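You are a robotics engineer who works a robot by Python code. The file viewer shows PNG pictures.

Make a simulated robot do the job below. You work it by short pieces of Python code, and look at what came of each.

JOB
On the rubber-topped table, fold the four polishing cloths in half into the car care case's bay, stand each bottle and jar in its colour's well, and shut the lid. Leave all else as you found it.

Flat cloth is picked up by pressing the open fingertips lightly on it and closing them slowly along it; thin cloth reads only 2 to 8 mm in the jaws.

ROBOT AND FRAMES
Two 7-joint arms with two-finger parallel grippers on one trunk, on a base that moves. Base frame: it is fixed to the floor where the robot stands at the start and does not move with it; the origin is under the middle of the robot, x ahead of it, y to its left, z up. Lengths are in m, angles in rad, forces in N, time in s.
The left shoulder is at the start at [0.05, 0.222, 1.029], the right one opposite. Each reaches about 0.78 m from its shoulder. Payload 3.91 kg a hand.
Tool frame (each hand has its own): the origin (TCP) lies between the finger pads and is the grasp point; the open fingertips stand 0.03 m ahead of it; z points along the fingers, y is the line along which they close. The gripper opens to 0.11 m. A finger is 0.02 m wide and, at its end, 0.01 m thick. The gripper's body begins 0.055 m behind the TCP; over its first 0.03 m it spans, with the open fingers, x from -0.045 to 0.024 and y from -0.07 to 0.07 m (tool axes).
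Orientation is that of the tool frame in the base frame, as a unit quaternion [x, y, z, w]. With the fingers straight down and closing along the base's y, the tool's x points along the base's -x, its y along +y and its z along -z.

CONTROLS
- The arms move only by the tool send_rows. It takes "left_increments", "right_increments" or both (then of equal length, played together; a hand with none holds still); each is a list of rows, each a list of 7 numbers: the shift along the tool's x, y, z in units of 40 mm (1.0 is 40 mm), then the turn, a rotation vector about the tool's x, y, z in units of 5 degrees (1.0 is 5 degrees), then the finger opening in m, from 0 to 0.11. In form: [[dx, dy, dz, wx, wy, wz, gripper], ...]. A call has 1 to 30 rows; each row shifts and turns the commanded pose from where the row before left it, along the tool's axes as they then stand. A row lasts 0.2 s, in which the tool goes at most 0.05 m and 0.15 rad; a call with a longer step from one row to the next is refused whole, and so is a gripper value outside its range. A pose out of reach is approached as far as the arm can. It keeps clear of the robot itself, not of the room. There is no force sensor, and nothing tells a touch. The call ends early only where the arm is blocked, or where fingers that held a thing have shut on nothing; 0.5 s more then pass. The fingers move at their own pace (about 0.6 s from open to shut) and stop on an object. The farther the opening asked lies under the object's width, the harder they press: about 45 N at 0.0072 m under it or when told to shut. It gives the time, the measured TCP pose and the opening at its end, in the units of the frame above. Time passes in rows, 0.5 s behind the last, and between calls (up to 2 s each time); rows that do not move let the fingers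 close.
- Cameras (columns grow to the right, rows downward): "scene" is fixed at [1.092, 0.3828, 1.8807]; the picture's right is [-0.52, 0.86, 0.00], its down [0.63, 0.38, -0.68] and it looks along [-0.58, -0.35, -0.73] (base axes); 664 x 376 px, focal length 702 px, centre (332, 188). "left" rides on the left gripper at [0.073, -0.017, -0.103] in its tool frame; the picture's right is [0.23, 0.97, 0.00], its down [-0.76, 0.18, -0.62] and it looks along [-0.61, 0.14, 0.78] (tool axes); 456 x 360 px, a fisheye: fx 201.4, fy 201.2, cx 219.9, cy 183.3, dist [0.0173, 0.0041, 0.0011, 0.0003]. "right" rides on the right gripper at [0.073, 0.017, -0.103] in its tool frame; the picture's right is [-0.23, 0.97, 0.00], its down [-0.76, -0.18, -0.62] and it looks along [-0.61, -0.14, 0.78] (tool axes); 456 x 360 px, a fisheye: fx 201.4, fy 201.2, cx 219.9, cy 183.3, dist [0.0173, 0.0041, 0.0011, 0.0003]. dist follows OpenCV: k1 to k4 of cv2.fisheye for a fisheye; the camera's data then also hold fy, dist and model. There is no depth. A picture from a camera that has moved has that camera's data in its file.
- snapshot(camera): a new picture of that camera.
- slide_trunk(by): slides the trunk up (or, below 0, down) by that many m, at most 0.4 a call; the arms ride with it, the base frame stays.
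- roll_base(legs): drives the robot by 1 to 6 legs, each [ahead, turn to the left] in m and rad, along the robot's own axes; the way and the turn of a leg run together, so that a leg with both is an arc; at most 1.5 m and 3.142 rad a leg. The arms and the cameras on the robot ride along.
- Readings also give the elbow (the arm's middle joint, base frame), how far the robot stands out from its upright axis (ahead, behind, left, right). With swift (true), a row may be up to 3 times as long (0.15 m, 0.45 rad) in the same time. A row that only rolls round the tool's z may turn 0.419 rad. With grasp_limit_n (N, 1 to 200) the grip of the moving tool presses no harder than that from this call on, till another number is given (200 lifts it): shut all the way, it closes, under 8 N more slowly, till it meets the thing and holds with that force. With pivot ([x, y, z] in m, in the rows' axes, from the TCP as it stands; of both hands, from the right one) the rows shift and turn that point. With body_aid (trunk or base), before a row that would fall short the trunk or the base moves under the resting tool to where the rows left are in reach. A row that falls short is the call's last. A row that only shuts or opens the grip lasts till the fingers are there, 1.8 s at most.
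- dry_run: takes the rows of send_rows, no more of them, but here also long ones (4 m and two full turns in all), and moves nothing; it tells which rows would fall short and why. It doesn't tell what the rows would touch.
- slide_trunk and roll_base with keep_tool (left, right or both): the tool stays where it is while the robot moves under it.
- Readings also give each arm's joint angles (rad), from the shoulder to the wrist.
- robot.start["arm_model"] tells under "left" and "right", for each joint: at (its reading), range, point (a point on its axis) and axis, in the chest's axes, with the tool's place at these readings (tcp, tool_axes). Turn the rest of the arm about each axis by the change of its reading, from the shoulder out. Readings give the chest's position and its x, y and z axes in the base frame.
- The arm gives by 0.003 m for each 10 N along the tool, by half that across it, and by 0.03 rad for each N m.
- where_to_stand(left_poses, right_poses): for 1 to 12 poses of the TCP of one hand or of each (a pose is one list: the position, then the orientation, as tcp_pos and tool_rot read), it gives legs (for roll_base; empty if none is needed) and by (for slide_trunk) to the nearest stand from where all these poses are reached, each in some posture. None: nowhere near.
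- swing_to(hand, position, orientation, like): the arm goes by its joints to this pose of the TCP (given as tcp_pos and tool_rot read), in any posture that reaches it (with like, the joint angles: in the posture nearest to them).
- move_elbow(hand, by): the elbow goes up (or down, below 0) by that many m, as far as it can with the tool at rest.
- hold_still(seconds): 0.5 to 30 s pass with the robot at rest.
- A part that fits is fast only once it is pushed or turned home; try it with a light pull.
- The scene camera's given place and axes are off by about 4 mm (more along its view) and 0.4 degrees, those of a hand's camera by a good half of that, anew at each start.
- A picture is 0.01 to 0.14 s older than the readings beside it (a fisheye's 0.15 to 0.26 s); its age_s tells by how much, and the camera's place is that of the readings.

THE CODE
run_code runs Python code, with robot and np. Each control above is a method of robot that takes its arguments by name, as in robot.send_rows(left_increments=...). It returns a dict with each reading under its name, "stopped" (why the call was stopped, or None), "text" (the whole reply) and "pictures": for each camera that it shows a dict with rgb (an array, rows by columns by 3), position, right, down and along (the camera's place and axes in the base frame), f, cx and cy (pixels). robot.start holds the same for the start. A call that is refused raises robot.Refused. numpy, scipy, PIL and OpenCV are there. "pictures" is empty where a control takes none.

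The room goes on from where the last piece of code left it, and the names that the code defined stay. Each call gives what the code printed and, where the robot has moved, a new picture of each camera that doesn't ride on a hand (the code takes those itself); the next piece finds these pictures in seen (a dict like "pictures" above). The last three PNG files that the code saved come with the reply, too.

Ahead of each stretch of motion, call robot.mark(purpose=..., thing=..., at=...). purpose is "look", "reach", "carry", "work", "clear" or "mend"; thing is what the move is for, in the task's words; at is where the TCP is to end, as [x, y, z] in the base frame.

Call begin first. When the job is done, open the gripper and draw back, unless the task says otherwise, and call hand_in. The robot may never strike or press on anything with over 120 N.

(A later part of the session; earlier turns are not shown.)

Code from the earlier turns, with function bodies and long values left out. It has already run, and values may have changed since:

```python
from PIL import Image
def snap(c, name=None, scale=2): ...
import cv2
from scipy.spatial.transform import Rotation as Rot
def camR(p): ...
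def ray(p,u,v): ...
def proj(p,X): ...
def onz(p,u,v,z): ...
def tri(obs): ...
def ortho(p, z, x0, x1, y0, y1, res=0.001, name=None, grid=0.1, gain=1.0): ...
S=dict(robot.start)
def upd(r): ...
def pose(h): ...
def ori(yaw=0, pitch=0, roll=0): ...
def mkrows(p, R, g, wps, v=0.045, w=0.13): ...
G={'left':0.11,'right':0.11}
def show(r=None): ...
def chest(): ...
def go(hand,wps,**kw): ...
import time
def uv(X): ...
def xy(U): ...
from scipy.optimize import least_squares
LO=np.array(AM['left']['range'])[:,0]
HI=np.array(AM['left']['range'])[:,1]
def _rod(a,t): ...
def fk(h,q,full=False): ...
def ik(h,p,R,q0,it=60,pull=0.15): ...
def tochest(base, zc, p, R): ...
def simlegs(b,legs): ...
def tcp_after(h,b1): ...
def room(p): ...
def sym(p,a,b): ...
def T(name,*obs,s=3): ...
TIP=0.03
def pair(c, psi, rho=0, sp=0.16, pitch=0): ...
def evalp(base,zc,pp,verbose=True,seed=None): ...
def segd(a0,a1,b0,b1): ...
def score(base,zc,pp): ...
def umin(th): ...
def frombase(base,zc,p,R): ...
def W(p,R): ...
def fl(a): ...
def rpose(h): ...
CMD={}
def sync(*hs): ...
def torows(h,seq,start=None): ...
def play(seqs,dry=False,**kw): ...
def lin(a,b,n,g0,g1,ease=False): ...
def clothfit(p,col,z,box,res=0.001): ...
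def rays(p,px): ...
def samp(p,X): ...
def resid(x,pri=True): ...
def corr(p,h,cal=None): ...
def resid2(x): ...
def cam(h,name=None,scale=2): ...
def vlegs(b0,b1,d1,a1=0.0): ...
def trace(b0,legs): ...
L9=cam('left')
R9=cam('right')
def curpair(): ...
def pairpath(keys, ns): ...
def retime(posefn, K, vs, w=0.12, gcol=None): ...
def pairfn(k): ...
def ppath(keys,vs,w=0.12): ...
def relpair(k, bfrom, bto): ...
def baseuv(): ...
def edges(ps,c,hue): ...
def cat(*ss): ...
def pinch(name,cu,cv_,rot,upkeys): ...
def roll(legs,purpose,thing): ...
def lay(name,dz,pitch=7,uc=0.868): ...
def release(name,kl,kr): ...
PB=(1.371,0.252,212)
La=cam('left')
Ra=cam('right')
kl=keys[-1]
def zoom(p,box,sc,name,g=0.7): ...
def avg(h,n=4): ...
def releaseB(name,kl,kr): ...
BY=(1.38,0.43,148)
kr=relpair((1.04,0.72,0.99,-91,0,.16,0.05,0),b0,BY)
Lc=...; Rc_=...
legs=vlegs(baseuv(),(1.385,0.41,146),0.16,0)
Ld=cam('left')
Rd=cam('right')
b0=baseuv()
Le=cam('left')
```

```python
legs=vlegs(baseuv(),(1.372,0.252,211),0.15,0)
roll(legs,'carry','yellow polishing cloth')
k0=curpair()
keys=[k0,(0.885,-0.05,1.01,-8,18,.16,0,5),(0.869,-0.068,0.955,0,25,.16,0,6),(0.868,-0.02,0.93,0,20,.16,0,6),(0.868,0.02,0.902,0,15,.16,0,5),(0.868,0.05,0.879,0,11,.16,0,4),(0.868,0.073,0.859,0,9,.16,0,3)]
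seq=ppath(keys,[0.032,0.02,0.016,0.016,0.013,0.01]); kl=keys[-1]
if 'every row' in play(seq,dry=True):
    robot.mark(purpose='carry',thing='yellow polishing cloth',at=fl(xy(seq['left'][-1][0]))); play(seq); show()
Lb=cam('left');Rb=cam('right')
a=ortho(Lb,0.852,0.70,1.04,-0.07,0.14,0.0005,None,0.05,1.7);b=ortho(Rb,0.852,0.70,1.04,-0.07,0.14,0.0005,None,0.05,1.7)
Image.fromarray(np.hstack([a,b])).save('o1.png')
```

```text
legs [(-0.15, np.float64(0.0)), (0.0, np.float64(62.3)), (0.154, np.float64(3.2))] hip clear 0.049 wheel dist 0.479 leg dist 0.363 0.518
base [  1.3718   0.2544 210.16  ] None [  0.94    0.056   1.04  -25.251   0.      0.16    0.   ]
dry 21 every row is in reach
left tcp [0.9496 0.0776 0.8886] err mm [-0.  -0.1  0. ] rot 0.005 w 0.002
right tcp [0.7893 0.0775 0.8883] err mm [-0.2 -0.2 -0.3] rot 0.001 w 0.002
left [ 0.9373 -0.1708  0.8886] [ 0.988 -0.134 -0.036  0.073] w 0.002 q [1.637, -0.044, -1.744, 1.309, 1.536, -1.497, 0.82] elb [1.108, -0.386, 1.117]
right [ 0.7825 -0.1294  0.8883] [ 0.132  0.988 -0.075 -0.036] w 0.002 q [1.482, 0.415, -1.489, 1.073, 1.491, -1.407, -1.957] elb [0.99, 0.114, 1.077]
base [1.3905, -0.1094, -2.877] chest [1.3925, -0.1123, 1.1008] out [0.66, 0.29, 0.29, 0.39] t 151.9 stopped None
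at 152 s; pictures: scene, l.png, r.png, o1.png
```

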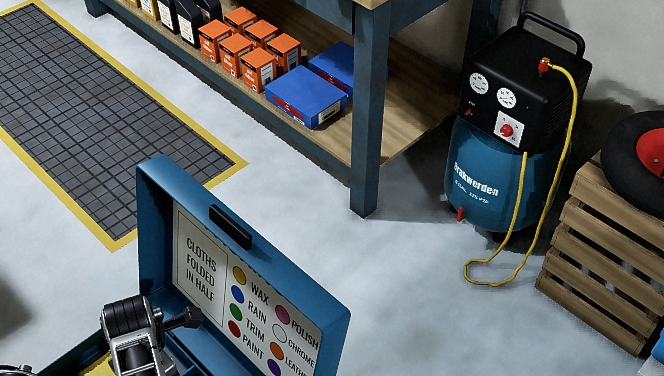

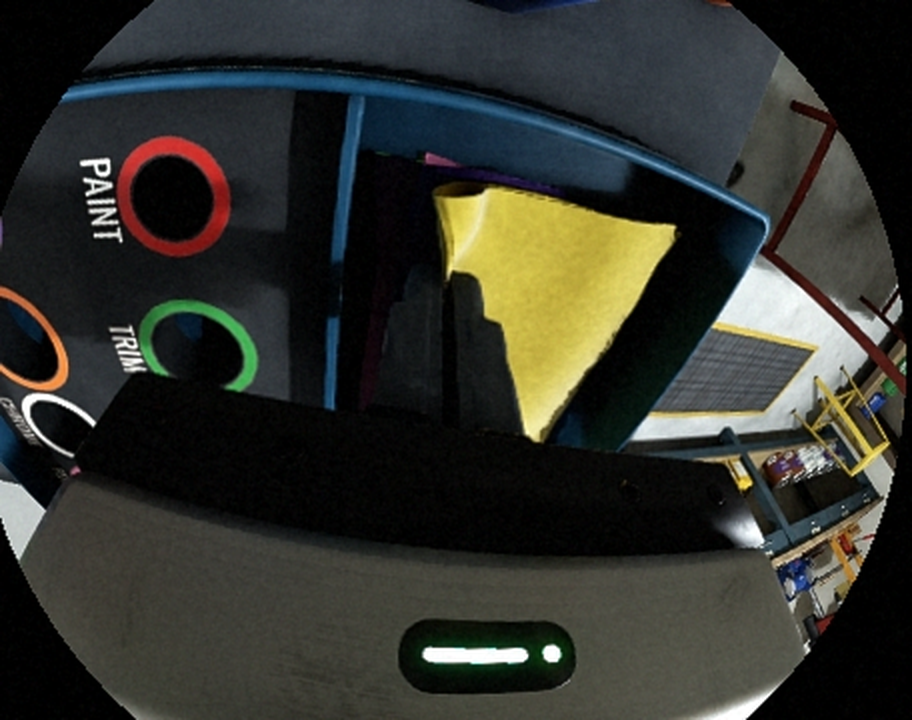

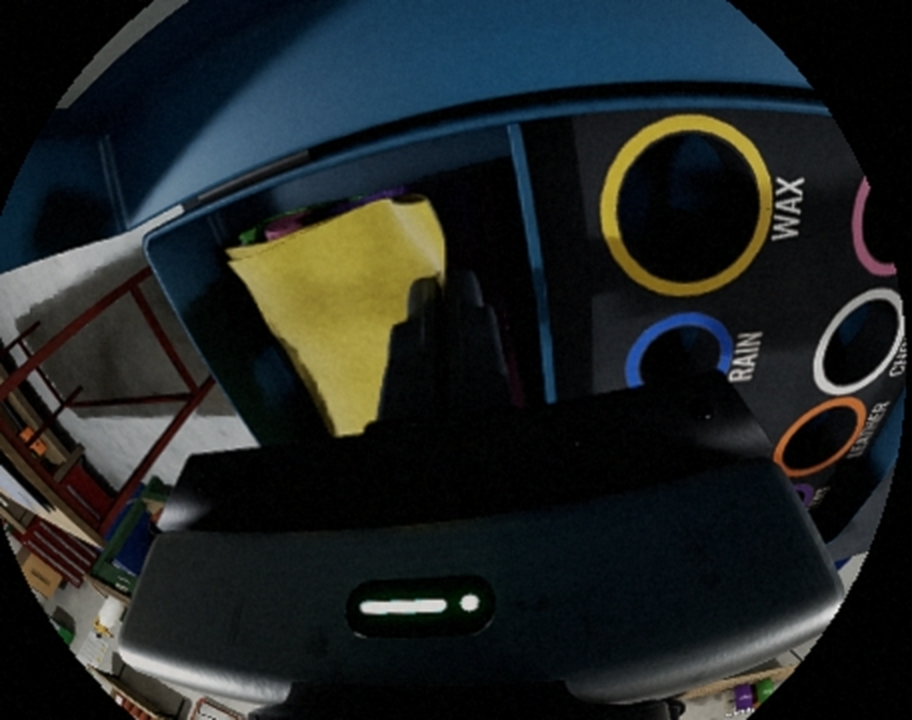

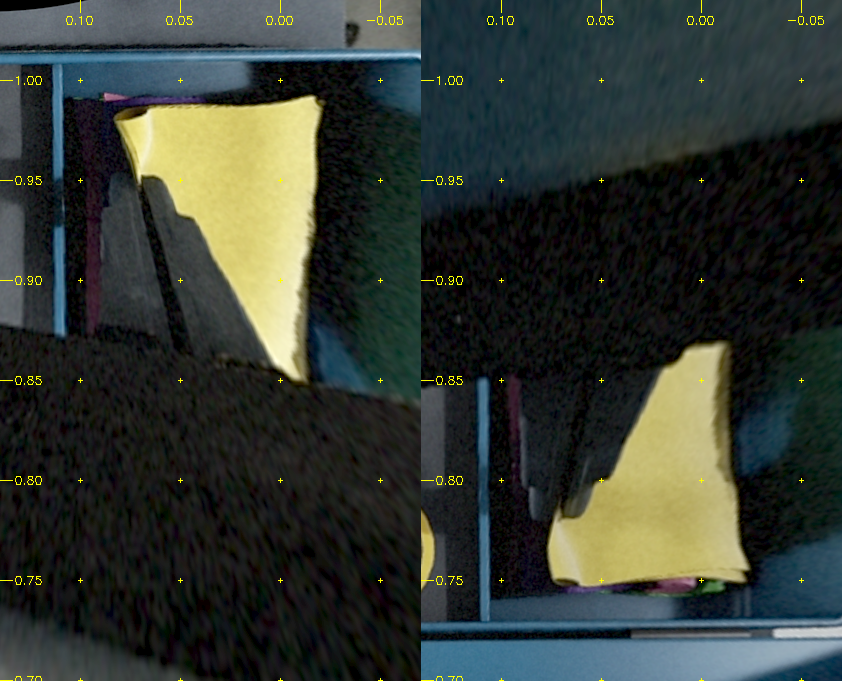

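```python
a=ortho(Lc,0.851,0.70,1.22,-0.07,0.40,0.0007,None,0.05,1.5)
# wells: ring fit in views that show them well
def ringfit(p,c,z=0.851,r0=0.008,r1=0.04,hue=None):
    pin=[];pout=[]
    for a in np.linspace(0,2*np.pi,48,endpoint=False):
        rs=np.arange(r0,r1,0.00025); X=np.array([*c,z])+rs[:,None]*[np.cos(a),np.sin(a),0]; col,px=samp(p,X)
        if (px<3).any() or (px[:,0]>452).any() or (px[:,1]>356).any(): continue
        m=col.max(1); k=np.nonzero(m>max(70,0.5*m.max()))[0]
        if len(k)<8: continue
        e=k[0]; 
        while e+1<len(m) and m[e+1]>0.5*m[k[0]:k[0]+24].max(): e+=1
        if 0.003<rs[e]-rs[k[0]]<0.009: pin.append(X[k[0],:2]); pout.append(X[e,:2])
    if len(pin)<24: return None
    out=[]
    for Q in(np.array(pin),np.array(pout)):
        r=least_squares(lambda x:np.hypot(*(Q-x[:2]).T)-x[2],[*c,0.02],loss='soft_l1',f_scale=0.0003); out.append(r.x)
    return np.r_[(out[0][:2]+out[1][:2])/2,2*out[0][2],2*out[1][2],len(pin)]
WELL={'yellow':(0.769,0.170),'blue':(0.836,0.170),'green':(0.902,0.170),'red':(0.970,0.170),'pink':(0.769,0.278),'white':(0.835,0.278),'orange':(0.902,0.278),'purple':(0.969,0.278)}
for nm,c in WELL.items():
    print(nm)
    for vn,p in(('R9',R9),('La',La),('Ra',Ra),('Rc',Rc_),('Lb',Lb),('Rb',Rb),('Le',Le),('L9',L9)):
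        r=ringfit(p,c)
        if r is not None: print('   ',vn,r)
Image.fromarray(a).save('o1.png')
```

```text
yellow
    R9 [ 0.7653  0.1674  0.0576  0.0703 48.    ]
    Ra [ 0.7651  0.1675  0.058   0.0694 33.    ]
    Rb [ 0.7656  0.1689  0.0586  0.0696 48.    ]
blue
    R9 [ 0.8338  0.1682  0.0389  0.0533 45.    ]
    La [ 0.8331  0.1691  0.039   0.0535 37.    ]
    Ra [ 0.8335  0.1684  0.0393  0.0526 44.    ]
    Rc [ 0.8351  0.1693  0.0394  0.0528 45.    ]
    Rb [ 0.8346  0.1698  0.0402  0.0528 30.    ]
green
    R9 [ 0.9025  0.1692  0.0444  0.0568 39.    ]
    La [ 0.9018  0.1697  0.0434  0.0567 38.    ]
    Ra [ 0.902   0.1692  0.0437  0.0568 40.    ]
    Rc [ 0.9038  0.1696  0.0439  0.0569 44.    ]
    Lb [ 0.9019  0.1706  0.0438  0.0562 36.    ]
    L9 [ 0.9024  0.1704  0.0433  0.0583 33.    ]
red
    R9 [ 0.9708  0.1696  0.0346  0.0448 35.    ]
    La [ 0.9703  0.1703  0.0325  0.0437 24.    ]
    Rc [ 0.9724  0.17    0.0312  0.0452 43.    ]
    Lb [ 0.9706  0.1714  0.0327  0.0438 48.    ]
    L9 [ 0.9709  0.1707  0.0337  0.0453 42.    ]
pink
    La [ 0.7635  0.2764  0.0467  0.0616 29.    ]
white
    Lb [ 0.8316  0.2783  0.0527  0.0658 33.    ]
    Rb [ 0.8336  0.2786  0.0533  0.0655 39.    ]
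orange
    R9 [ 0.9012  0.2769  0.0555  0.0683 26.    ]
    Rc [ 0.9032  0.2779  0.0558  0.0684 48.    ]
    Lb [ 0.9006  0.2791  0.0557  0.0688 27.    ]
    Rb [ 0.9026  0.2796  0.0558  0.0697 46.    ]
    L9 [ 0.9011  0.2782  0.0547  0.069  29.    ]
purple
    R9 [ 0.9696  0.2774  0.0377  0.049  43.    ]
    Rc [ 0.972   0.2784  0.0354  0.0498 44.    ]
    L9 [ 0.9696  0.2786  0.037   0.0496 42.    ]
at 152 s; pictures: o1.png
```

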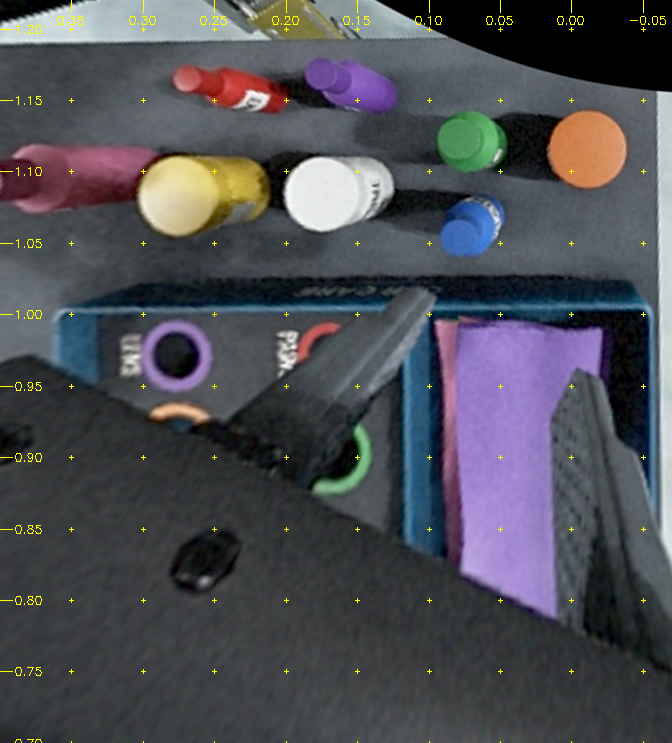

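```python
WELL={'yellow':(0.7655,0.1683),'blue':(0.834,0.169),'green':(0.9023,0.1697),'red':(0.971,0.1705),'pink':(0.7645,0.2767),'white':(0.833,0.2778),'orange':(0.9017,0.2783),'purple':(0.9703,0.2787)}
ITEM={'orange':(1.1145,-0.0082,0.867,0.050),'green':(1.1178,0.0675,0.902,0.038),'blue':(1.0646,0.0675,0.898,0.033),'white':(1.0844,0.1591,0.875,0.047),'yellow':(1.0827,0.2573,0.8644,0.052),'red':(1.1536,0.2314,0.895,0.027),'purple':(1.1578,0.1506,0.896,0.031),'pink':(1.0955,0.3369,0.905,0.041)}
def gpose(c,ztip,yaw,pitch,back=0.009):
    R=ori(yaw,pitch); z=R.apply([0,0,1]); a=np.array([c[0],c[1],ztip-back*z[2]])
    return a-(TIP-back)*z,R
QS=np.array([1.3,0.7,-1.2,1.8,1.4,-1.5,0.5])
def sc1(h,base,zc,pose_):
    p,R=tochest(base,zc,*pose_); q,ep,er,el=ik(h,p,R,QS,it=30)
    mg=np.minimum(q-LO,HI-q); mg[3]=min(mg[3]+0.05,q[3]-0.45)
    pts=[(p+R.apply([0.073,0,-0.103]),0.03),(p+R.apply([0,0,-0.19]),0.06),(p+R.apply([0,0.06,-0.08]),0.03),(p+R.apply([0,-0.06,-0.08]),0.03)]
    cl=min((np.hypot(x[0]-0.04,max(0,x[2])) -0.085-r) for x,r in pts)
    return min(mg.min()-20*ep-2*er,(cl-0.01)*10)
import itertools
def best(h,base,zc,nm):
    out=(-9,)
    for pit in (0,10,20):
        a=max((sc1(h,base,zc,gpose(ITEM[nm],0.85,y,pit)),y) for y in (140,160,180,200,220))
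        if a[0]<out[0]: continue
        b=max((min(sc1(h,base,zc,gpose(WELL[nm],z,y,pit)) for z in (0.855,0.96)),y) for y in ((170,190) if h=='left' else (180,200)))
        out=max(out,(round(min(a[0],b[0]),2),pit,a[1],b[1]))
    return out
t0=time.time()
for base in [(1.372,0.254,210),(1.372,0.254,195),(1.372,0.254,183)]:
    print(base)
    for nm in ITEM: print('  ',nm,[(h,tuple(float(v) for v in best(h,base,1.1,nm))) for h in('left','right')])
print(time.time()-t0)
```

```text
(1.372, 0.254, 210)
   orange [('left', (-0.62, 20.0, 140.0, 170.0)), ('right', (0.27, 20.0, 220.0, 200.0))]
   green [('left', (0.24, 20.0, 140.0, 170.0)), ('right', (0.31, 20.0, 220.0, 200.0))]
   blue [('left', (0.06, 20.0, 140.0, 170.0)), ('right', (0.35, 20.0, 220.0, 200.0))]
   white [('left', (-3.22, 20.0, 140.0, 170.0)), ('right', (0.25, 10.0, 180.0, 200.0))]
   yellow [('left', (-2.29, 10.0, 140.0, 170.0)), ('right', (-0.04, 10.0, 140.0, 200.0))]
   red [('left', (-0.11, 0.0, 160.0, 170.0)), ('right', (-0.25, 10.0, 160.0, 200.0))]
   purple [('left', (0.04, 20.0, 140.0, 170.0)), ('right', (0.15, 0.0, 160.0, 200.0))]
   pink [('left', (-4.92, 10.0, 140.0, 170.0)), ('right', (-1.34, 20.0, 140.0, 200.0))]
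(1.372, 0.254, 195)
   orange [('left', (0.16, 10.0, 140.0, 170.0)), ('right', (0.13, 20.0, 220.0, 200.0))]
   green [('left', (0.23, 0.0, 220.0, 170.0)), ('right', (0.32, 10.0, 220.0, 200.0))]
   blue [('left', (0.32, 10.0, 140.0, 170.0)), ('right', (0.42, 20.0, 220.0, 200.0))]
   white [('left', (0.14, 20.0, 200.0, 170.0)), ('right', (0.33, 10.0, 220.0, 200.0))]
   yellow [('left', (0.24, 20.0, 140.0, 170.0)), ('right', (0.2, 10.0, 160.0, 200.0))]
   red [('left', (0.03, 0.0, 140.0, 170.0)), ('right', (-0.0, 0.0, 140.0, 200.0))]
   purple [('left', (0.19, 0.0, 140.0, 170.0)), ('right', (0.09, 0.0, 160.0, 200.0))]
   pink [('left', (-1.33, 10.0, 140.0, 170.0)), ('right', (-0.2, 0.0, 140.0, 200.0))]
(1.372, 0.254, 183)
   orange [('left', (0.07, 0.0, 220.0, 170.0)), ('right', (-0.81, 20.0, 220.0, 200.0))]
   green [('left', (0.06, 0.0, 220.0, 170.0)), ('right', (0.13, 10.0, 220.0, 200.0))]
   blue [('left', (0.24, 0.0, 220.0, 170.0)), ('right', (0.23, 20.0, 220.0, 200.0))]
   white [('left', (0.22, 10.0, 220.0, 170.0)), ('right', (0.39, 20.0, 220.0, 200.0))]
   yellow [('left', (0.36, 10.0, 160.0, 170.0)), ('right', (0.18, 20.0, 200.0, 200.0))]
   red [('left', (0.01, 0.0, 140.0, 170.0)), ('right', (0.01, 0.0, 140.0, 200.0))]
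   purple [('left', (-0.04, 0.0, 220.0, 170.0)), ('right', (0.01, 0.0, 140.0, 200.0))]
   pink [('left', (0.24, 20.0, 140.0, 170.0)), ('right', (0.16, 10.0, 140.0, 200.0))]
10.674438953399658
at 152 s; pictures: none, as the robot has not moved
```

```python
for base in [(1.372,0.254,188),(1.395,0.262,190),(1.395,0.26,185),(1.41,0.268,190),(1.41,0.268,194)]:
    print(base)
    for nm in ITEM: print('  ',nm,[(h,tuple(float(v) for v in best(h,base,1.08,nm))) for h in('left','right')])
```

```text
(1.372, 0.254, 188)
   orange [('left', (0.13, 0.0, 220.0, 170.0)), ('right', (0.01, 20.0, 220.0, 200.0))]
   green [('left', (0.12, 0.0, 220.0, 170.0)), ('right', (0.2, 10.0, 220.0, 200.0))]
   blue [('left', (0.24, 10.0, 220.0, 170.0)), ('right', (0.31, 20.0, 220.0, 200.0))]
   white [('left', (0.21, 10.0, 200.0, 170.0)), ('right', (0.37, 20.0, 220.0, 200.0))]
   yellow [('left', (0.3, 20.0, 140.0, 170.0)), ('right', (0.17, 20.0, 160.0, 200.0))]
   red [('left', (0.06, 0.0, 140.0, 170.0)), ('right', (0.06, 0.0, 140.0, 200.0))]
   purple [('left', (0.1, 0.0, 140.0, 170.0)), ('right', (0.1, 0.0, 140.0, 200.0))]
   pink [('left', (0.07, 20.0, 140.0, 170.0)), ('right', (0.11, 0.0, 140.0, 180.0))]
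(1.395, 0.262, 190)
   orange [('left', (0.18, 0.0, 220.0, 170.0)), ('right', (0.05, 20.0, 220.0, 200.0))]
   green [('left', (0.23, 0.0, 220.0, 170.0)), ('right', (0.27, 20.0, 220.0, 200.0))]
   blue [('left', (0.33, 10.0, 140.0, 170.0)), ('right', (0.35, 20.0, 220.0, 200.0))]
   white [('left', (0.24, 20.0, 200.0, 170.0)), ('right', (0.42, 20.0, 220.0, 200.0))]
   yellow [('left', (0.2, 20.0, 160.0, 170.0)), ('right', (0.22, 20.0, 180.0, 200.0))]
   red [('left', (0.26, 0.0, 140.0, 170.0)), ('right', (0.15, 0.0, 160.0, 200.0))]
   purple [('left', (0.18, 0.0, 220.0, 170.0)), ('right', (0.25, 0.0, 160.0, 200.0))]
   pink [('left', (-1.3, 10.0, 140.0, 170.0)), ('right', (0.14, 10.0, 140.0, 200.0))]
(1.395, 0.26, 185)
   orange [('left', (0.18, 0.0, 220.0, 170.0)), ('right', (-0.37, 20.0, 220.0, 200.0))]
   green [('left', (0.16, 0.0, 220.0, 170.0)), ('right', (0.2, 20.0, 220.0, 200.0))]
   blue [('left', (0.27, 10.0, 220.0, 170.0)), ('right', (0.27, 20.0, 220.0, 200.0))]
   white [('left', (0.24, 10.0, 200.0, 170.0)), ('right', (0.44, 20.0, 220.0, 200.0))]
   yellow [('left', (0.33, 20.0, 160.0, 170.0)), ('right', (0.09, 20.0, 180.0, 200.0))]
   red [('left', (0.26, 0.0, 140.0, 170.0)), ('right', (0.22, 0.0, 140.0, 200.0))]
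   purple [('left', (0.12, 0.0, 220.0, 170.0)), ('right', (0.23, 0.0, 140.0, 200.0))]
   pink [('left', (-0.09, 20.0, 140.0, 170.0)), ('right', (0.2, 10.0, 140.0, 200.0))]
(1.41, 0.268, 190)
   orange [('left', (0.23, 10.0, 140.0, 170.0)), ('right', (0.05, 20.0, 220.0, 200.0))]
   green [('left', (0.22, 0.0, 220.0, 170.0)), ('right', (0.28, 20.0, 220.0, 200.0))]
   blue [('left', (0.35, 10.0, 140.0, 170.0)), ('right', (0.35, 20.0, 220.0, 200.0))]
   white [('left', (0.21, 20.0, 200.0, 170.0)), ('right', (0.43, 20.0, 220.0, 200.0))]
   yellow [('left', (-0.03, 20.0, 160.0, 170.0)), ('right', (0.13, 20.0, 180.0, 200.0))]
   red [('left', (0.26, 10.0, 140.0, 170.0)), ('right', (0.25, 0.0, 160.0, 200.0))]
   purple [('left', (0.22, 0.0, 220.0, 170.0)), ('right', (0.24, 0.0, 220.0, 200.0))]
   pink [('left', (-0.89, 20.0, 140.0, 190.0)), ('right', (0.2, 10.0, 140.0, 200.0))]
(1.41, 0.268, 194)
   orange [('left', (0.22, 20.0, 140.0, 170.0)), ('right', (0.12, 20.0, 220.0, 200.0))]
   green [('left', (0.26, 10.0, 220.0, 170.0)), ('right', (0.35, 20.0, 220.0, 200.0))]
   blue [('left', (0.35, 20.0, 140.0, 170.0)), ('right', (0.42, 20.0, 220.0, 200.0))]
   white [('left', (0.07, 20.0, 140.0, 170.0)), ('right', (0.41, 20.0, 220.0, 200.0))]
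   yellow [('left', (-0.48, 20.0, 160.0, 170.0)), ('right', (0.22, 20.0, 180.0, 200.0))]
   red [('left', (0.31, 10.0, 140.0, 170.0)), ('right', (0.25, 0.0, 160.0, 200.0))]
   purple [('left', (0.23, 0.0, 220.0, 170.0)), ('right', (0.25, 10.0, 160.0, 200.0))]
   pink [('left', (-1.02, 20.0, 140.0, 170.0)), ('right', (0.14, 10.0, 140.0, 200.0))]
at 152 s; pictures: none, as the robot has not moved
```

```python
b0=baseuv(); legsC=[[-0.036,float(np.radians(190-b0[2]))]]; C=simlegs(b0,legsC); print(C)
for y in (140,170,200,230): print('pink',y,[[round(float(sc1('right',C,1.1,gpose(ITEM['pink'],z,y,pt))),2) for z in (0.85,0.955)] for pt in (10,15)])
for y in (180,200,215): print('pinkwell',y,[[round(float(sc1('right',C,1.1,gpose(WELL['pink'],z,y,pt))),2) for z in (0.855,0.955)] for pt in (10,15)])
for y in (160,180,200,220): print('yellow',y,[[round(float(sc1('right',C,1.1,gpose(ITEM['yellow'],z,y,pt))),2) for z in (0.85,0.955)] for pt in (15,20)])
for y in (180,200,215): print('yellowwell',y,[[round(float(sc1('right',C,1.1,gpose(WELL['yellow'],z,y,pt))),2) for z in (0.855,0.92)] for pt in (15,20)])
def relkey(k,bfrom,bto):
    dh=bfrom[2]-bto[2]; c=Rot.from_euler('z',dh,degrees=True).apply([k[0]-bto[0],k[1]-bto[1],0])
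    return (bfrom[0]+c[0],bfrom[1]+c[1],k[2],k[3]+dh,*k[4:])
def hpath(h,keys,vs,w=0.135):
    return retime(lambda k:{h:(*gpose(k[:2],k[2],k[3],k[4]),k[5])},keys,vs,w)
def bothpath(kL,kR,vs,w=0.135):
    return retime(lambda k:{'left':(*gpose(k[:2],k[2],k[3],k[4]),k[5]),'right':(*gpose(k[6:8],k[8],k[9],k[10]),k[11])},[list(a)+list(b) for a,b in zip(kL,kR)],vs,w)
print(relkey((1.08,0.337,0.965,170,12,0.06),b0,C),relkey((1.08,-0.05,0.99,165,10,0.06),b0,C))
```

```text
[  1.4051   0.2665 190.    ]
pink 140 [[0.19, 0.21], [0.13, 0.2]]
pink 170 [[0.12, 0.15], [0.08, 0.11]]
pink 200 [[0.09, 0.12], [-0.15, 0.05]]
pink 230 [[0.09, 0.12], [-0.11, 0.06]]
pinkwell 180 [[0.36, 0.32], [0.51, 0.4]]
pinkwell 200 [[0.38, 0.34], [0.54, 0.44]]
pinkwell 215 [[0.37, 0.33], [0.52, 0.45]]
yellow 160 [[0.2, 0.27], [0.14, 0.25]]
yellow 180 [[0.28, 0.32], [0.22, 0.28]]
yellow 200 [[0.26, 0.28], [0.2, 0.22]]
yellow 220 [[0.24, 0.26], [0.17, 0.19]]
yellowwell 180 [[-0.19, -0.19], [0.15, 0.16]]
yellowwell 200 [[0.02, 0.02], [0.27, 0.28]]
yellowwell 215 [[0.03, 0.03], [0.28, 0.29]]
(np.float64(1.0419851727251024), np.float64(0.20835108282722375), 0.965, np.float64(190.1600423408622), 12, 0.06) (np.float64(1.1753622524603582), np.float64(-0.1549388215209362), 0.99, np.float64(185.1600423408622), 10, 0.06)
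at 152 s; pictures: none, as the robot has not moved
```

```python
s1={h:[(*CMD[h],0.016)]*2 for h in CMD}
s2=ppath([(*kl[:6],0.016,kl[7]),(0.868,0.085,0.863,0,9,.16,0.016,3),(0.868,0.094,0.89,0,7,.16,0.016,2),(0.875,0.10,0.95,0,0,.16,0.03,0)],[0.006,0.014,0.03])
kL=[(0.955,0.10,0.95,180,0,0.03),(1.06,-0.02,0.99,184,4,0.05),(1.12,-0.12,0.99,188,10,0.055)]
kR=[(0.795,0.10,0.95,360,0,0.03),(0.89,0.19,0.985,285,0,0.05),(1.02,0.205,0.975,172,10,0.062)]
s3=bothpath(kL,kR,[0.04,0.04],w=0.14)
seq=cat(s1,s2,s3); print(len(s1['left']),len(s2['left']),len(s3['left']))
# dry-run in a thinned form
def dry(seq,step=None):
    n=len(next(iter(seq.values()))); step=step or int(np.ceil(n/29)); idx=sorted(set(list(range(step-1,n,step))+[n-1]))
    return 'every row' in play({h:[s[i] for i in idx] for h,s in seq.items()},dry=True)
print(dry(seq))
```

```text
2 8 25
dry 18 every row is in reach
True
at 152 s; pictures: scene
```

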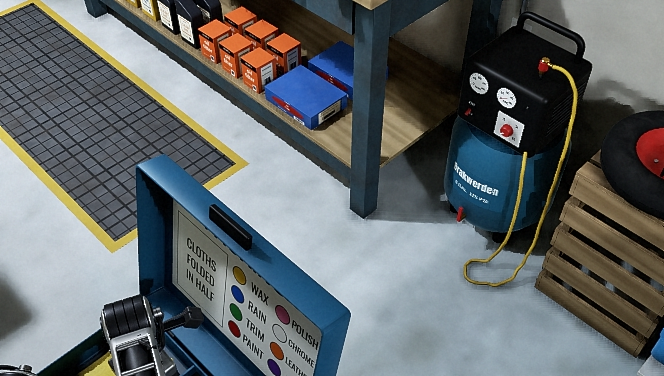

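```python
robot.mark(purpose='clear',thing='yellow polishing cloth',at=fl(xy(s2['left'][-1][0])))
play(cat(s1,s2))
Lf=cam('left');Rf=cam('right')
a=ortho(Lf,0.856,0.70,1.04,-0.07,0.14,0.0005,None,0.05,1.5);b=ortho(Rf,0.856,0.70,1.04,-0.07,0.14,0.0005,None,0.05,1.5)
Image.fromarray(np.hstack([a,b])).save('o1.png')
```

```text
left tcp [0.9554 0.0997 0.9805] err mm [ 0.4 -0.3  0.5] rot 0.002 w 0.03
right tcp [0.7949 0.1    0.9809] err mm [-0.1  0.   0.9] rot 0.004 w 0.03
at 155 s; pictures: scene, l.png, r.png, o1.png
```

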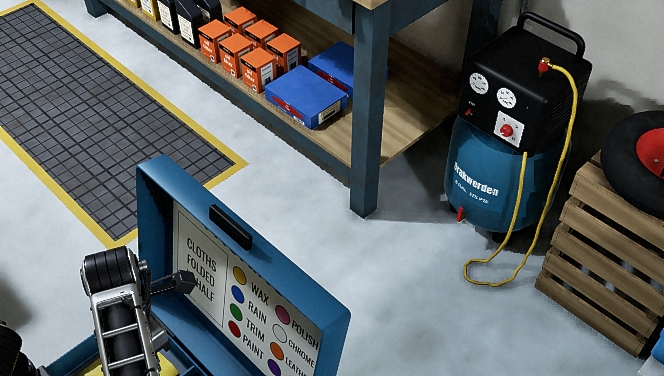

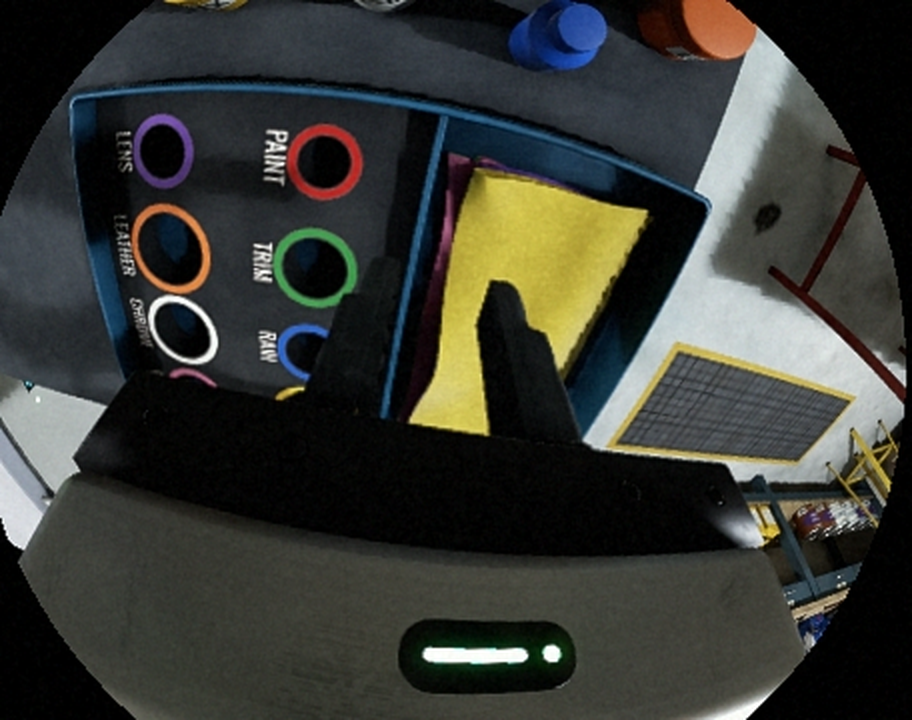

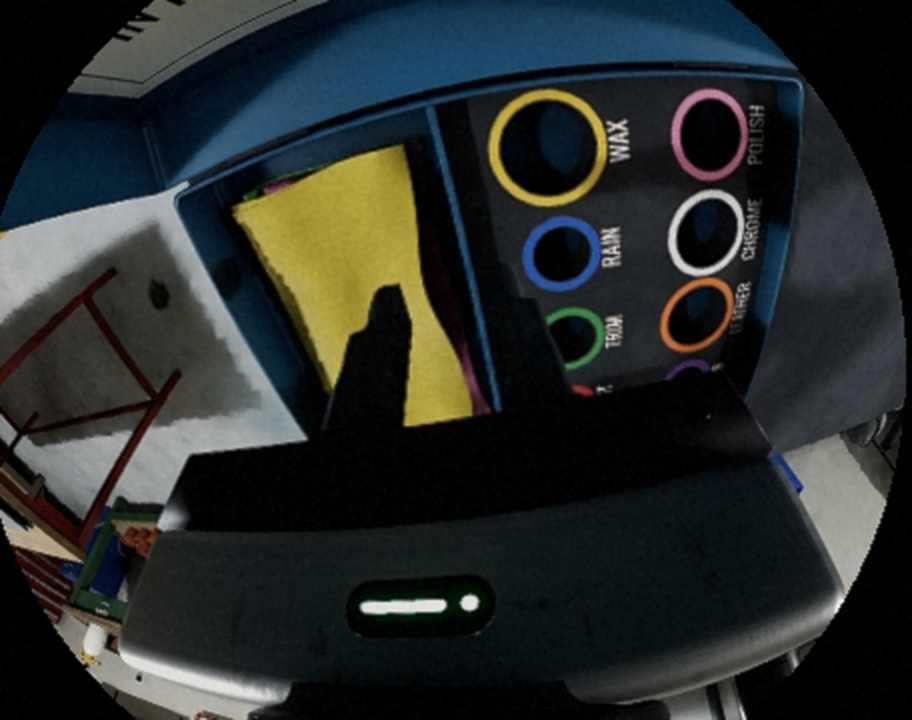

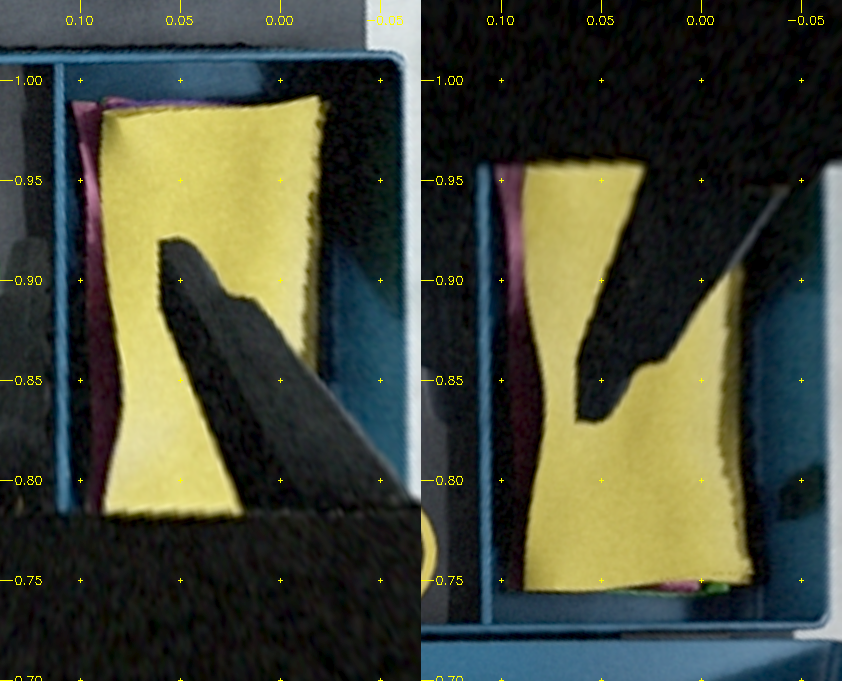

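```python
robot.mark(purpose='reach',thing='pink polish bottle',at=fl(xy(s3['right'][-1][0])))
play(s3); show()
b0=baseuv(); legsC=[[-0.036,float(np.radians(190-b0[2]))]]
robot.mark(purpose='reach',thing='pink polish bottle',at=tcp_after('right',simlegs(b0,legsC)))
r=upd(robot.roll_base(legs=legsC)); sync(); print(baseuv(),r['stopped'])
def curkey(h):
    p,R=CMD[h]; z=R.apply([0,0,1]); x=R.apply([1,0,0]); yaw=np.degrees(np.arctan2(-x[1],-x[0]))%360; pit=np.degrees(np.arctan2(-x[2],-z[2]))
    a=p+(TIP-0.009)*z; return (a[0],a[1],a[2]+0.009*z[2],yaw,pit,G[h])
print(np.round(curkey('left'),3),np.round(curkey('right'),3))
Lg=cam('left');Rg=cam('right')
```

```text
left tcp [ 1.1231 -0.1197  1.0191] err mm [-0.6 -0.2 -0.4] rot 0.005 w 0.0536
right tcp [1.024  0.2038 1.0042] err mm [ 0.3 -0.7 -0.3] rot 0.007 w 0.06
left [ 1.0538 -0.4063  1.0191] [ 0.994 -0.063 -0.087 -0.006] w 0.0536 q [1.798, 0.951, -1.466, 2.04, 1.709, -1.634, 0.714] elb [1.286, -0.611, 1.146]
right [ 1.0418 -0.0682  1.0042] [ 0.976 -0.198 -0.089 -0.017] w 0.06 q [1.922, 0.709, -1.574, 2.257, 1.772, -1.682, 2.204] elb [1.023, 0.203, 1.183]
base [1.3905, -0.1094, -2.877] chest [1.3925, -0.1123, 1.1009] out [0.44, 0.29, 0.52, 0.46] t 160.0 stopped None
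[  1.4098   0.2605 189.924 ] None
[  1.041   0.003   0.99  167.359   9.965   0.055] [  1.061   0.343   0.975 151.395  10.246   0.062]
at 162 s; pictures: scene, l.png, r.png
```

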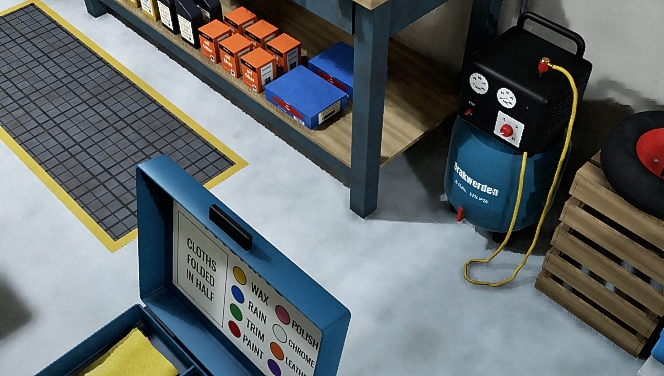

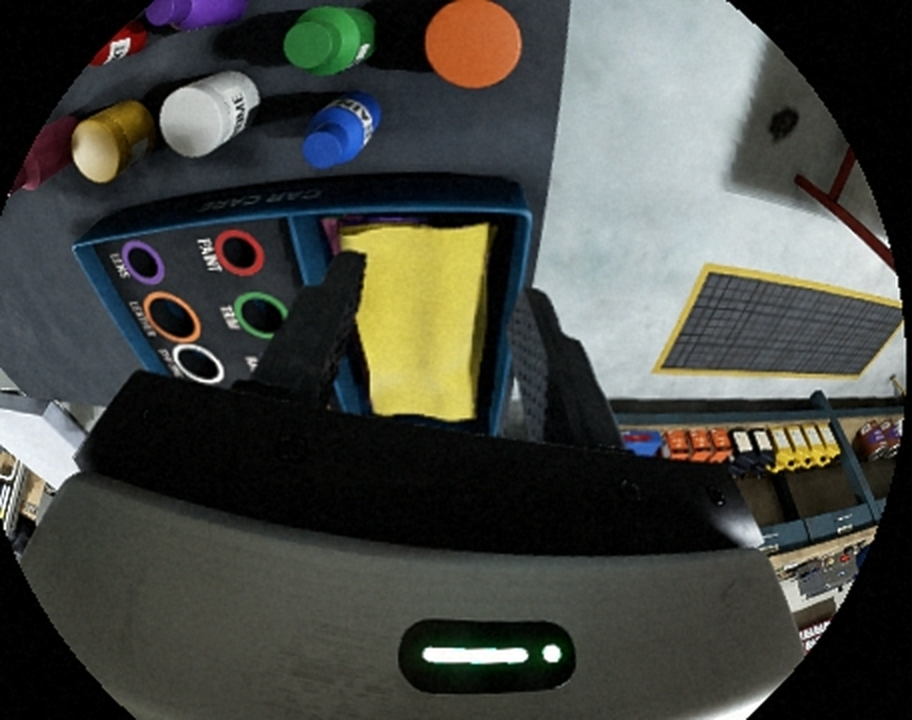

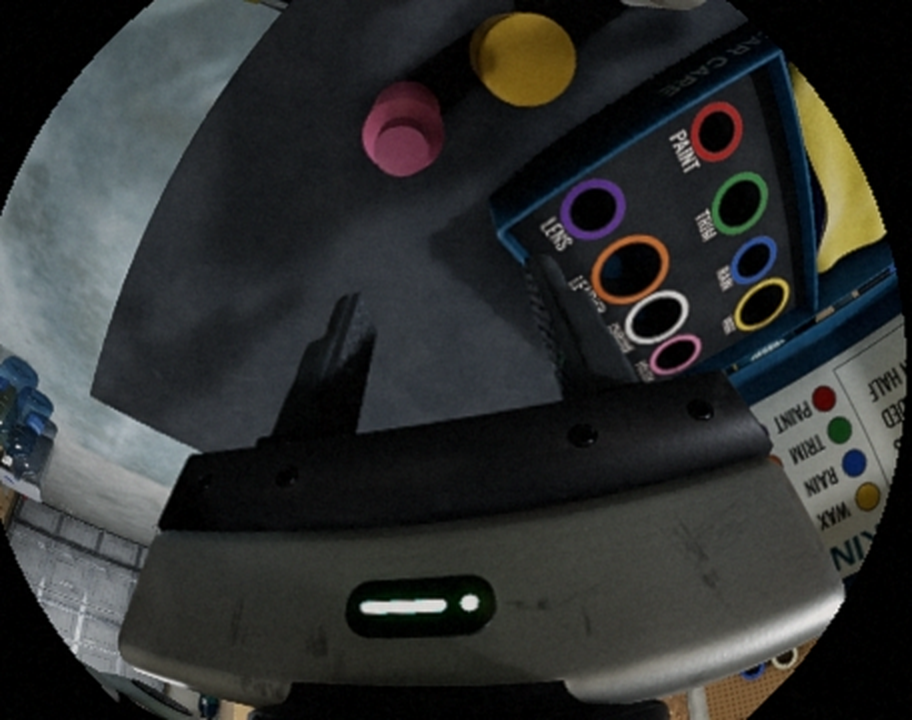

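```python
ZT=0.820
MOD={'orange':(0.050,0.867,0.050),'yellow':(0.052,0.8644,0.052),'white':(0.047,0.875,0.047),'pink':(0.041,0.885,0.021),'green':(0.038,0.882,0.021),'blue':(0.033,0.878,0.02),'red':(0.026,0.872,0.014),'purple':(0.030,0.875,0.017)}
def circ(c,z,d,n=60):
    a=np.linspace(0,2*np.pi,n); return np.stack([c[0]+d/2*np.cos(a),c[1]+d/2*np.sin(a),np.full(n,z)],1)
def tile(p,X0,curves,half=32,sc=4,g=0.75):
    c=proj(p,X0); x0,y0=int(c[0])-half,int(c[1])-half
    im=cv2.warpAffine(p['rgb'],np.float32([[sc,0,-x0*sc],[0,sc,-y0*sc]]),(2*half*sc,2*half*sc),flags=cv2.INTER_CUBIC); im=np.ascontiguousarray((255*(im/255.)**g).astype(np.uint8))
    for X in curves:
        q=((proj(p,X)-[x0,y0])*sc*16).astype(np.int32)
        for pt in q[::2]: cv2.circle(im,tuple(int(v) for v in pt),12,(0,255,255),-1,cv2.LINE_AA,4)
    return im
def itemtile(p,nm,**k):
    u,v,zt_,d=ITEM[nm]; db,zs,dc=MOD[nm]
    return tile(p,[u,v,0.86],[circ((u,v),ZT,db),circ((u,v),zs,db),circ((u,v),zt_,dc)],**k)
rows=[[('pink',Rg),('pink',R9),('pink',Lc),('pink',Le if False else Rc_),('yellow',Rg)],[('yellow',R9),('yellow',Lc),('white',Lg),('white',R9),('white',Lc)],[('orange',Lg),('orange',R9),('green',Lg),('green',R9),('blue',Lg)],[('blue',R9),('red',Lc),('red',R9),('purple',Lc),('purple',R9)]]
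Image.fromarray(np.vstack([np.hstack([itemtile(p,nm) for nm,p in r]) for r in rows])).save('c1.png')
for nm in WELL: print(nm,WELL[nm],ringfit(Rg,WELL[nm]),ringfit(Lg,WELL[nm]),ringfit(Rf,WELL[nm]))
```

```text
yellow (0.7655, 0.1683) [ 0.7645  0.1661  0.0565  0.0717 33.    ] None [ 0.7648  0.168   0.0579  0.0698 48.    ]
blue (0.834, 0.169) None None [ 0.8332  0.1686  0.0391  0.0529 45.    ]
green (0.9023, 0.1697) [ 0.9017  0.1675  0.0433  0.0579 43.    ] [ 0.9012  0.1709  0.0424  0.0584 30.    ] [ 0.9017  0.1692  0.0431  0.0571 26.    ]
red (0.971, 0.1705) [ 0.9702  0.1682  0.0309  0.0453 42.    ] [ 0.97    0.1713  0.0307  0.0456 41.    ] None
pink (0.7645, 0.2767) [ 0.7636  0.2744  0.0463  0.0617 28.    ] None [ 0.7638  0.2761  0.0478  0.0599 48.    ]
white (0.833, 0.2778) [ 0.8322  0.2751  0.0517  0.0663 43.    ] [ 0.8309  0.2787  0.0519  0.0664 30.    ] [ 0.8322  0.2766  0.0525  0.065  48.    ]
orange (0.9017, 0.2783) [ 0.9007  0.2758  0.0548  0.0692 42.    ] [ 0.9002  0.2789  0.0546  0.0694 33.    ] [ 0.9005  0.2771  0.0546  0.0689 44.    ]
purple (0.9703, 0.2787) [ 0.9693  0.2764  0.0355  0.0496 44.    ] [ 0.9688  0.2794  0.0347  0.0505 31.    ] None
at 162 s; pictures: c1.png
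```

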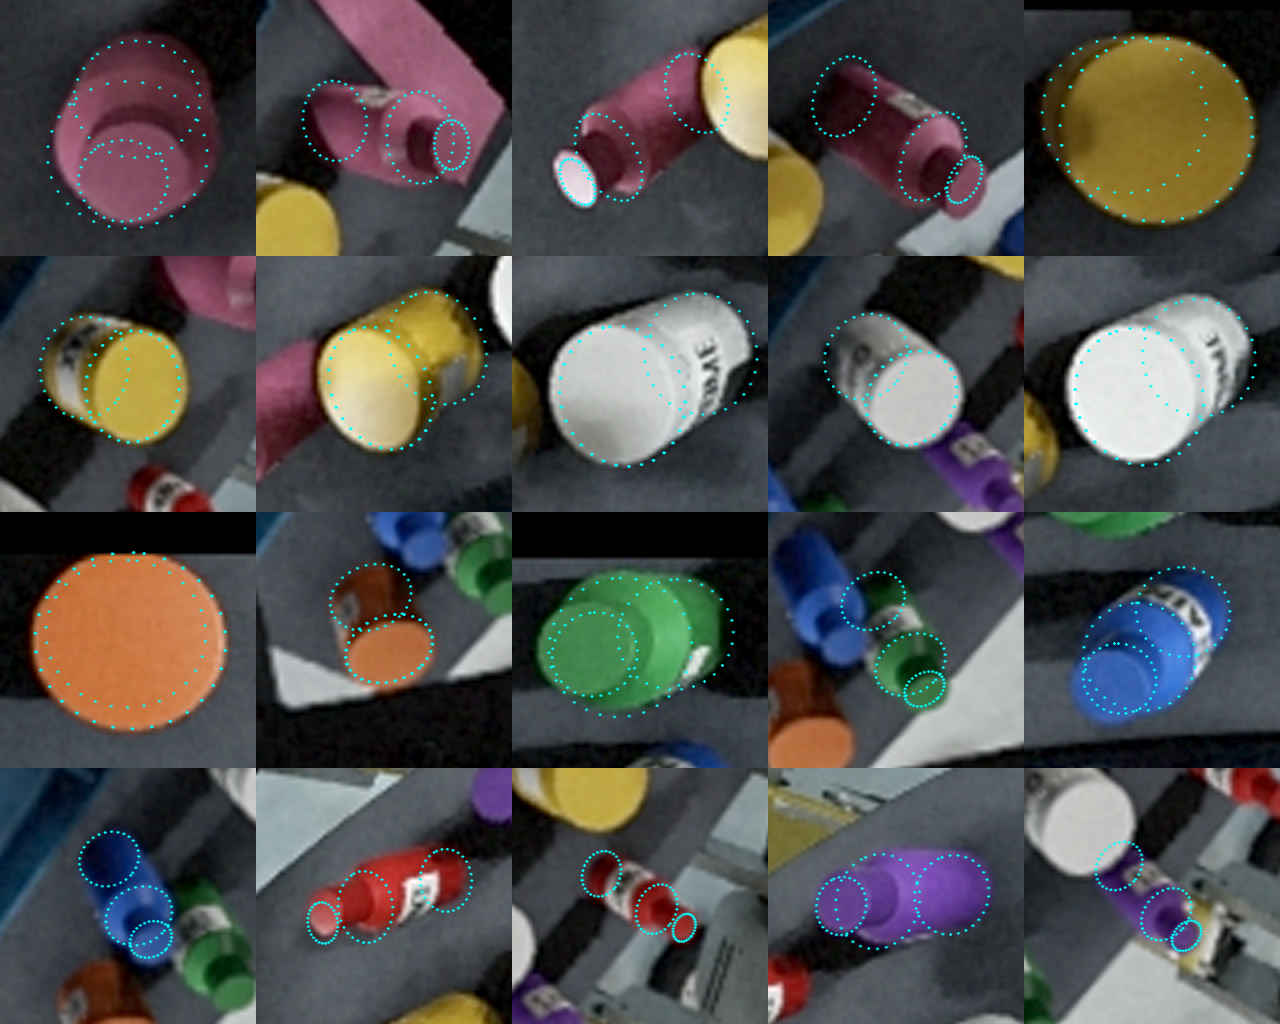

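```python
def shiftpx(p,X,dpx):
    q=proj(p,X)+dpx; return onz(p,q[0],q[1],X[2])
c=shiftpx(Rg,np.array([1.0955,0.3369,0.88]),[1.4,-1.4]); print(c)
ITEM['pink']=(c[0],c[1],0.905,0.041)
def hold(h,g,n): return {h:[(*CMD[h],g)]*n}
def pick(h,nm,label,yaw,pit,ztip,via=(),lim=15):
    u,v,zt_,d=ITEM[nm]; go_=d+0.022
    keys=[curkey(h),*via,(u,v,max(zt_+0.018,ztip+0.035),yaw,pit,go_),(u,v,ztip,yaw,pit,go_)]
    seq=hpath(h,keys,[0.042]*(len(keys)-2)+[0.018])
    if not dry(seq): return False
    robot.mark(purpose='reach',thing=label,at=fl(xy(seq[h][-1][0])))
    seq[h]+=[(*seq[h][-1][:2],0.0)]
    r=play(seq,grasp_limit_n=lim)
    ok=(not r['stopped']) and abs(S[h+'_width']-d)<0.006
    if not ok: print('check grip')
    return ok
def carry(h,nm,label,w,yaw,pit,ztip,zbot,via=None):
    k0=curkey(h); dz=ztip-ZT
    mid=via or []
    keys=[k0,(k0[0],k0[1],k0[2]+0.035,k0[3],pit,0),*mid,(w[0]+0.004,w[1],max(zbot,0.885)+dz,yaw,pit,0),(w[0],w[1],0.859+dz,yaw,pit,0)]
    seq=hpath(h,keys,[0.022]+[0.042]*(len(keys)-3)+[0.016])
    if not dry(seq): return False
    robot.mark(purpose='carry',thing=label,at=fl(xy(seq[h][-1][0])))
    r=play(seq); return not r['stopped']
if pick('right','pink','pink polish bottle',152,11,0.852):
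    carry('right','pink','pink polish bottle',(0.7638,0.2755),186,11,0.852,0.89,via=[(1.06,0.33,0.922,157,11,0),(0.83,0.29,0.927,181,11,0)])
show(); Rh=cam('right',scale=3); Lh=cam('left')
```

```text
[1.0956 0.3348 0.88  ]
dry 7 every row is in reach
right tcp [1.0991 0.3329 0.8813] err mm [-0.1  0.  -0.1] rot 0.005 w 0.0408
dry 13 every row is in reach
right tcp [0.7674 0.2768 0.9206] err mm [-0.4  0.8  0.2] rot 0.002 w 0.0406
left [ 1.0089 -0.268   1.0196] [ 0.967 -0.238 -0.084 -0.022] w 0.0536 q [1.799, 0.953, -1.464, 2.039, 1.71, -1.635, 0.712] elb [1.156, -0.54, 1.145]
right [0.8129 0.0687 0.9206] [ 0.992 -0.079 -0.096 -0.008] w 0.0406 q [1.613, 0.215, -1.646, 0.82, 1.524, -1.401, 0.684] elb [1.109, 0.187, 1.112]
base [1.4293, -0.1133, 3.051] chest [1.4288, -0.1094, 1.1008] out [0.66, 0.29, 0.52, 0.33] t 168.3 stopped None
at 168 s; pictures: scene, r.png, l.png
```

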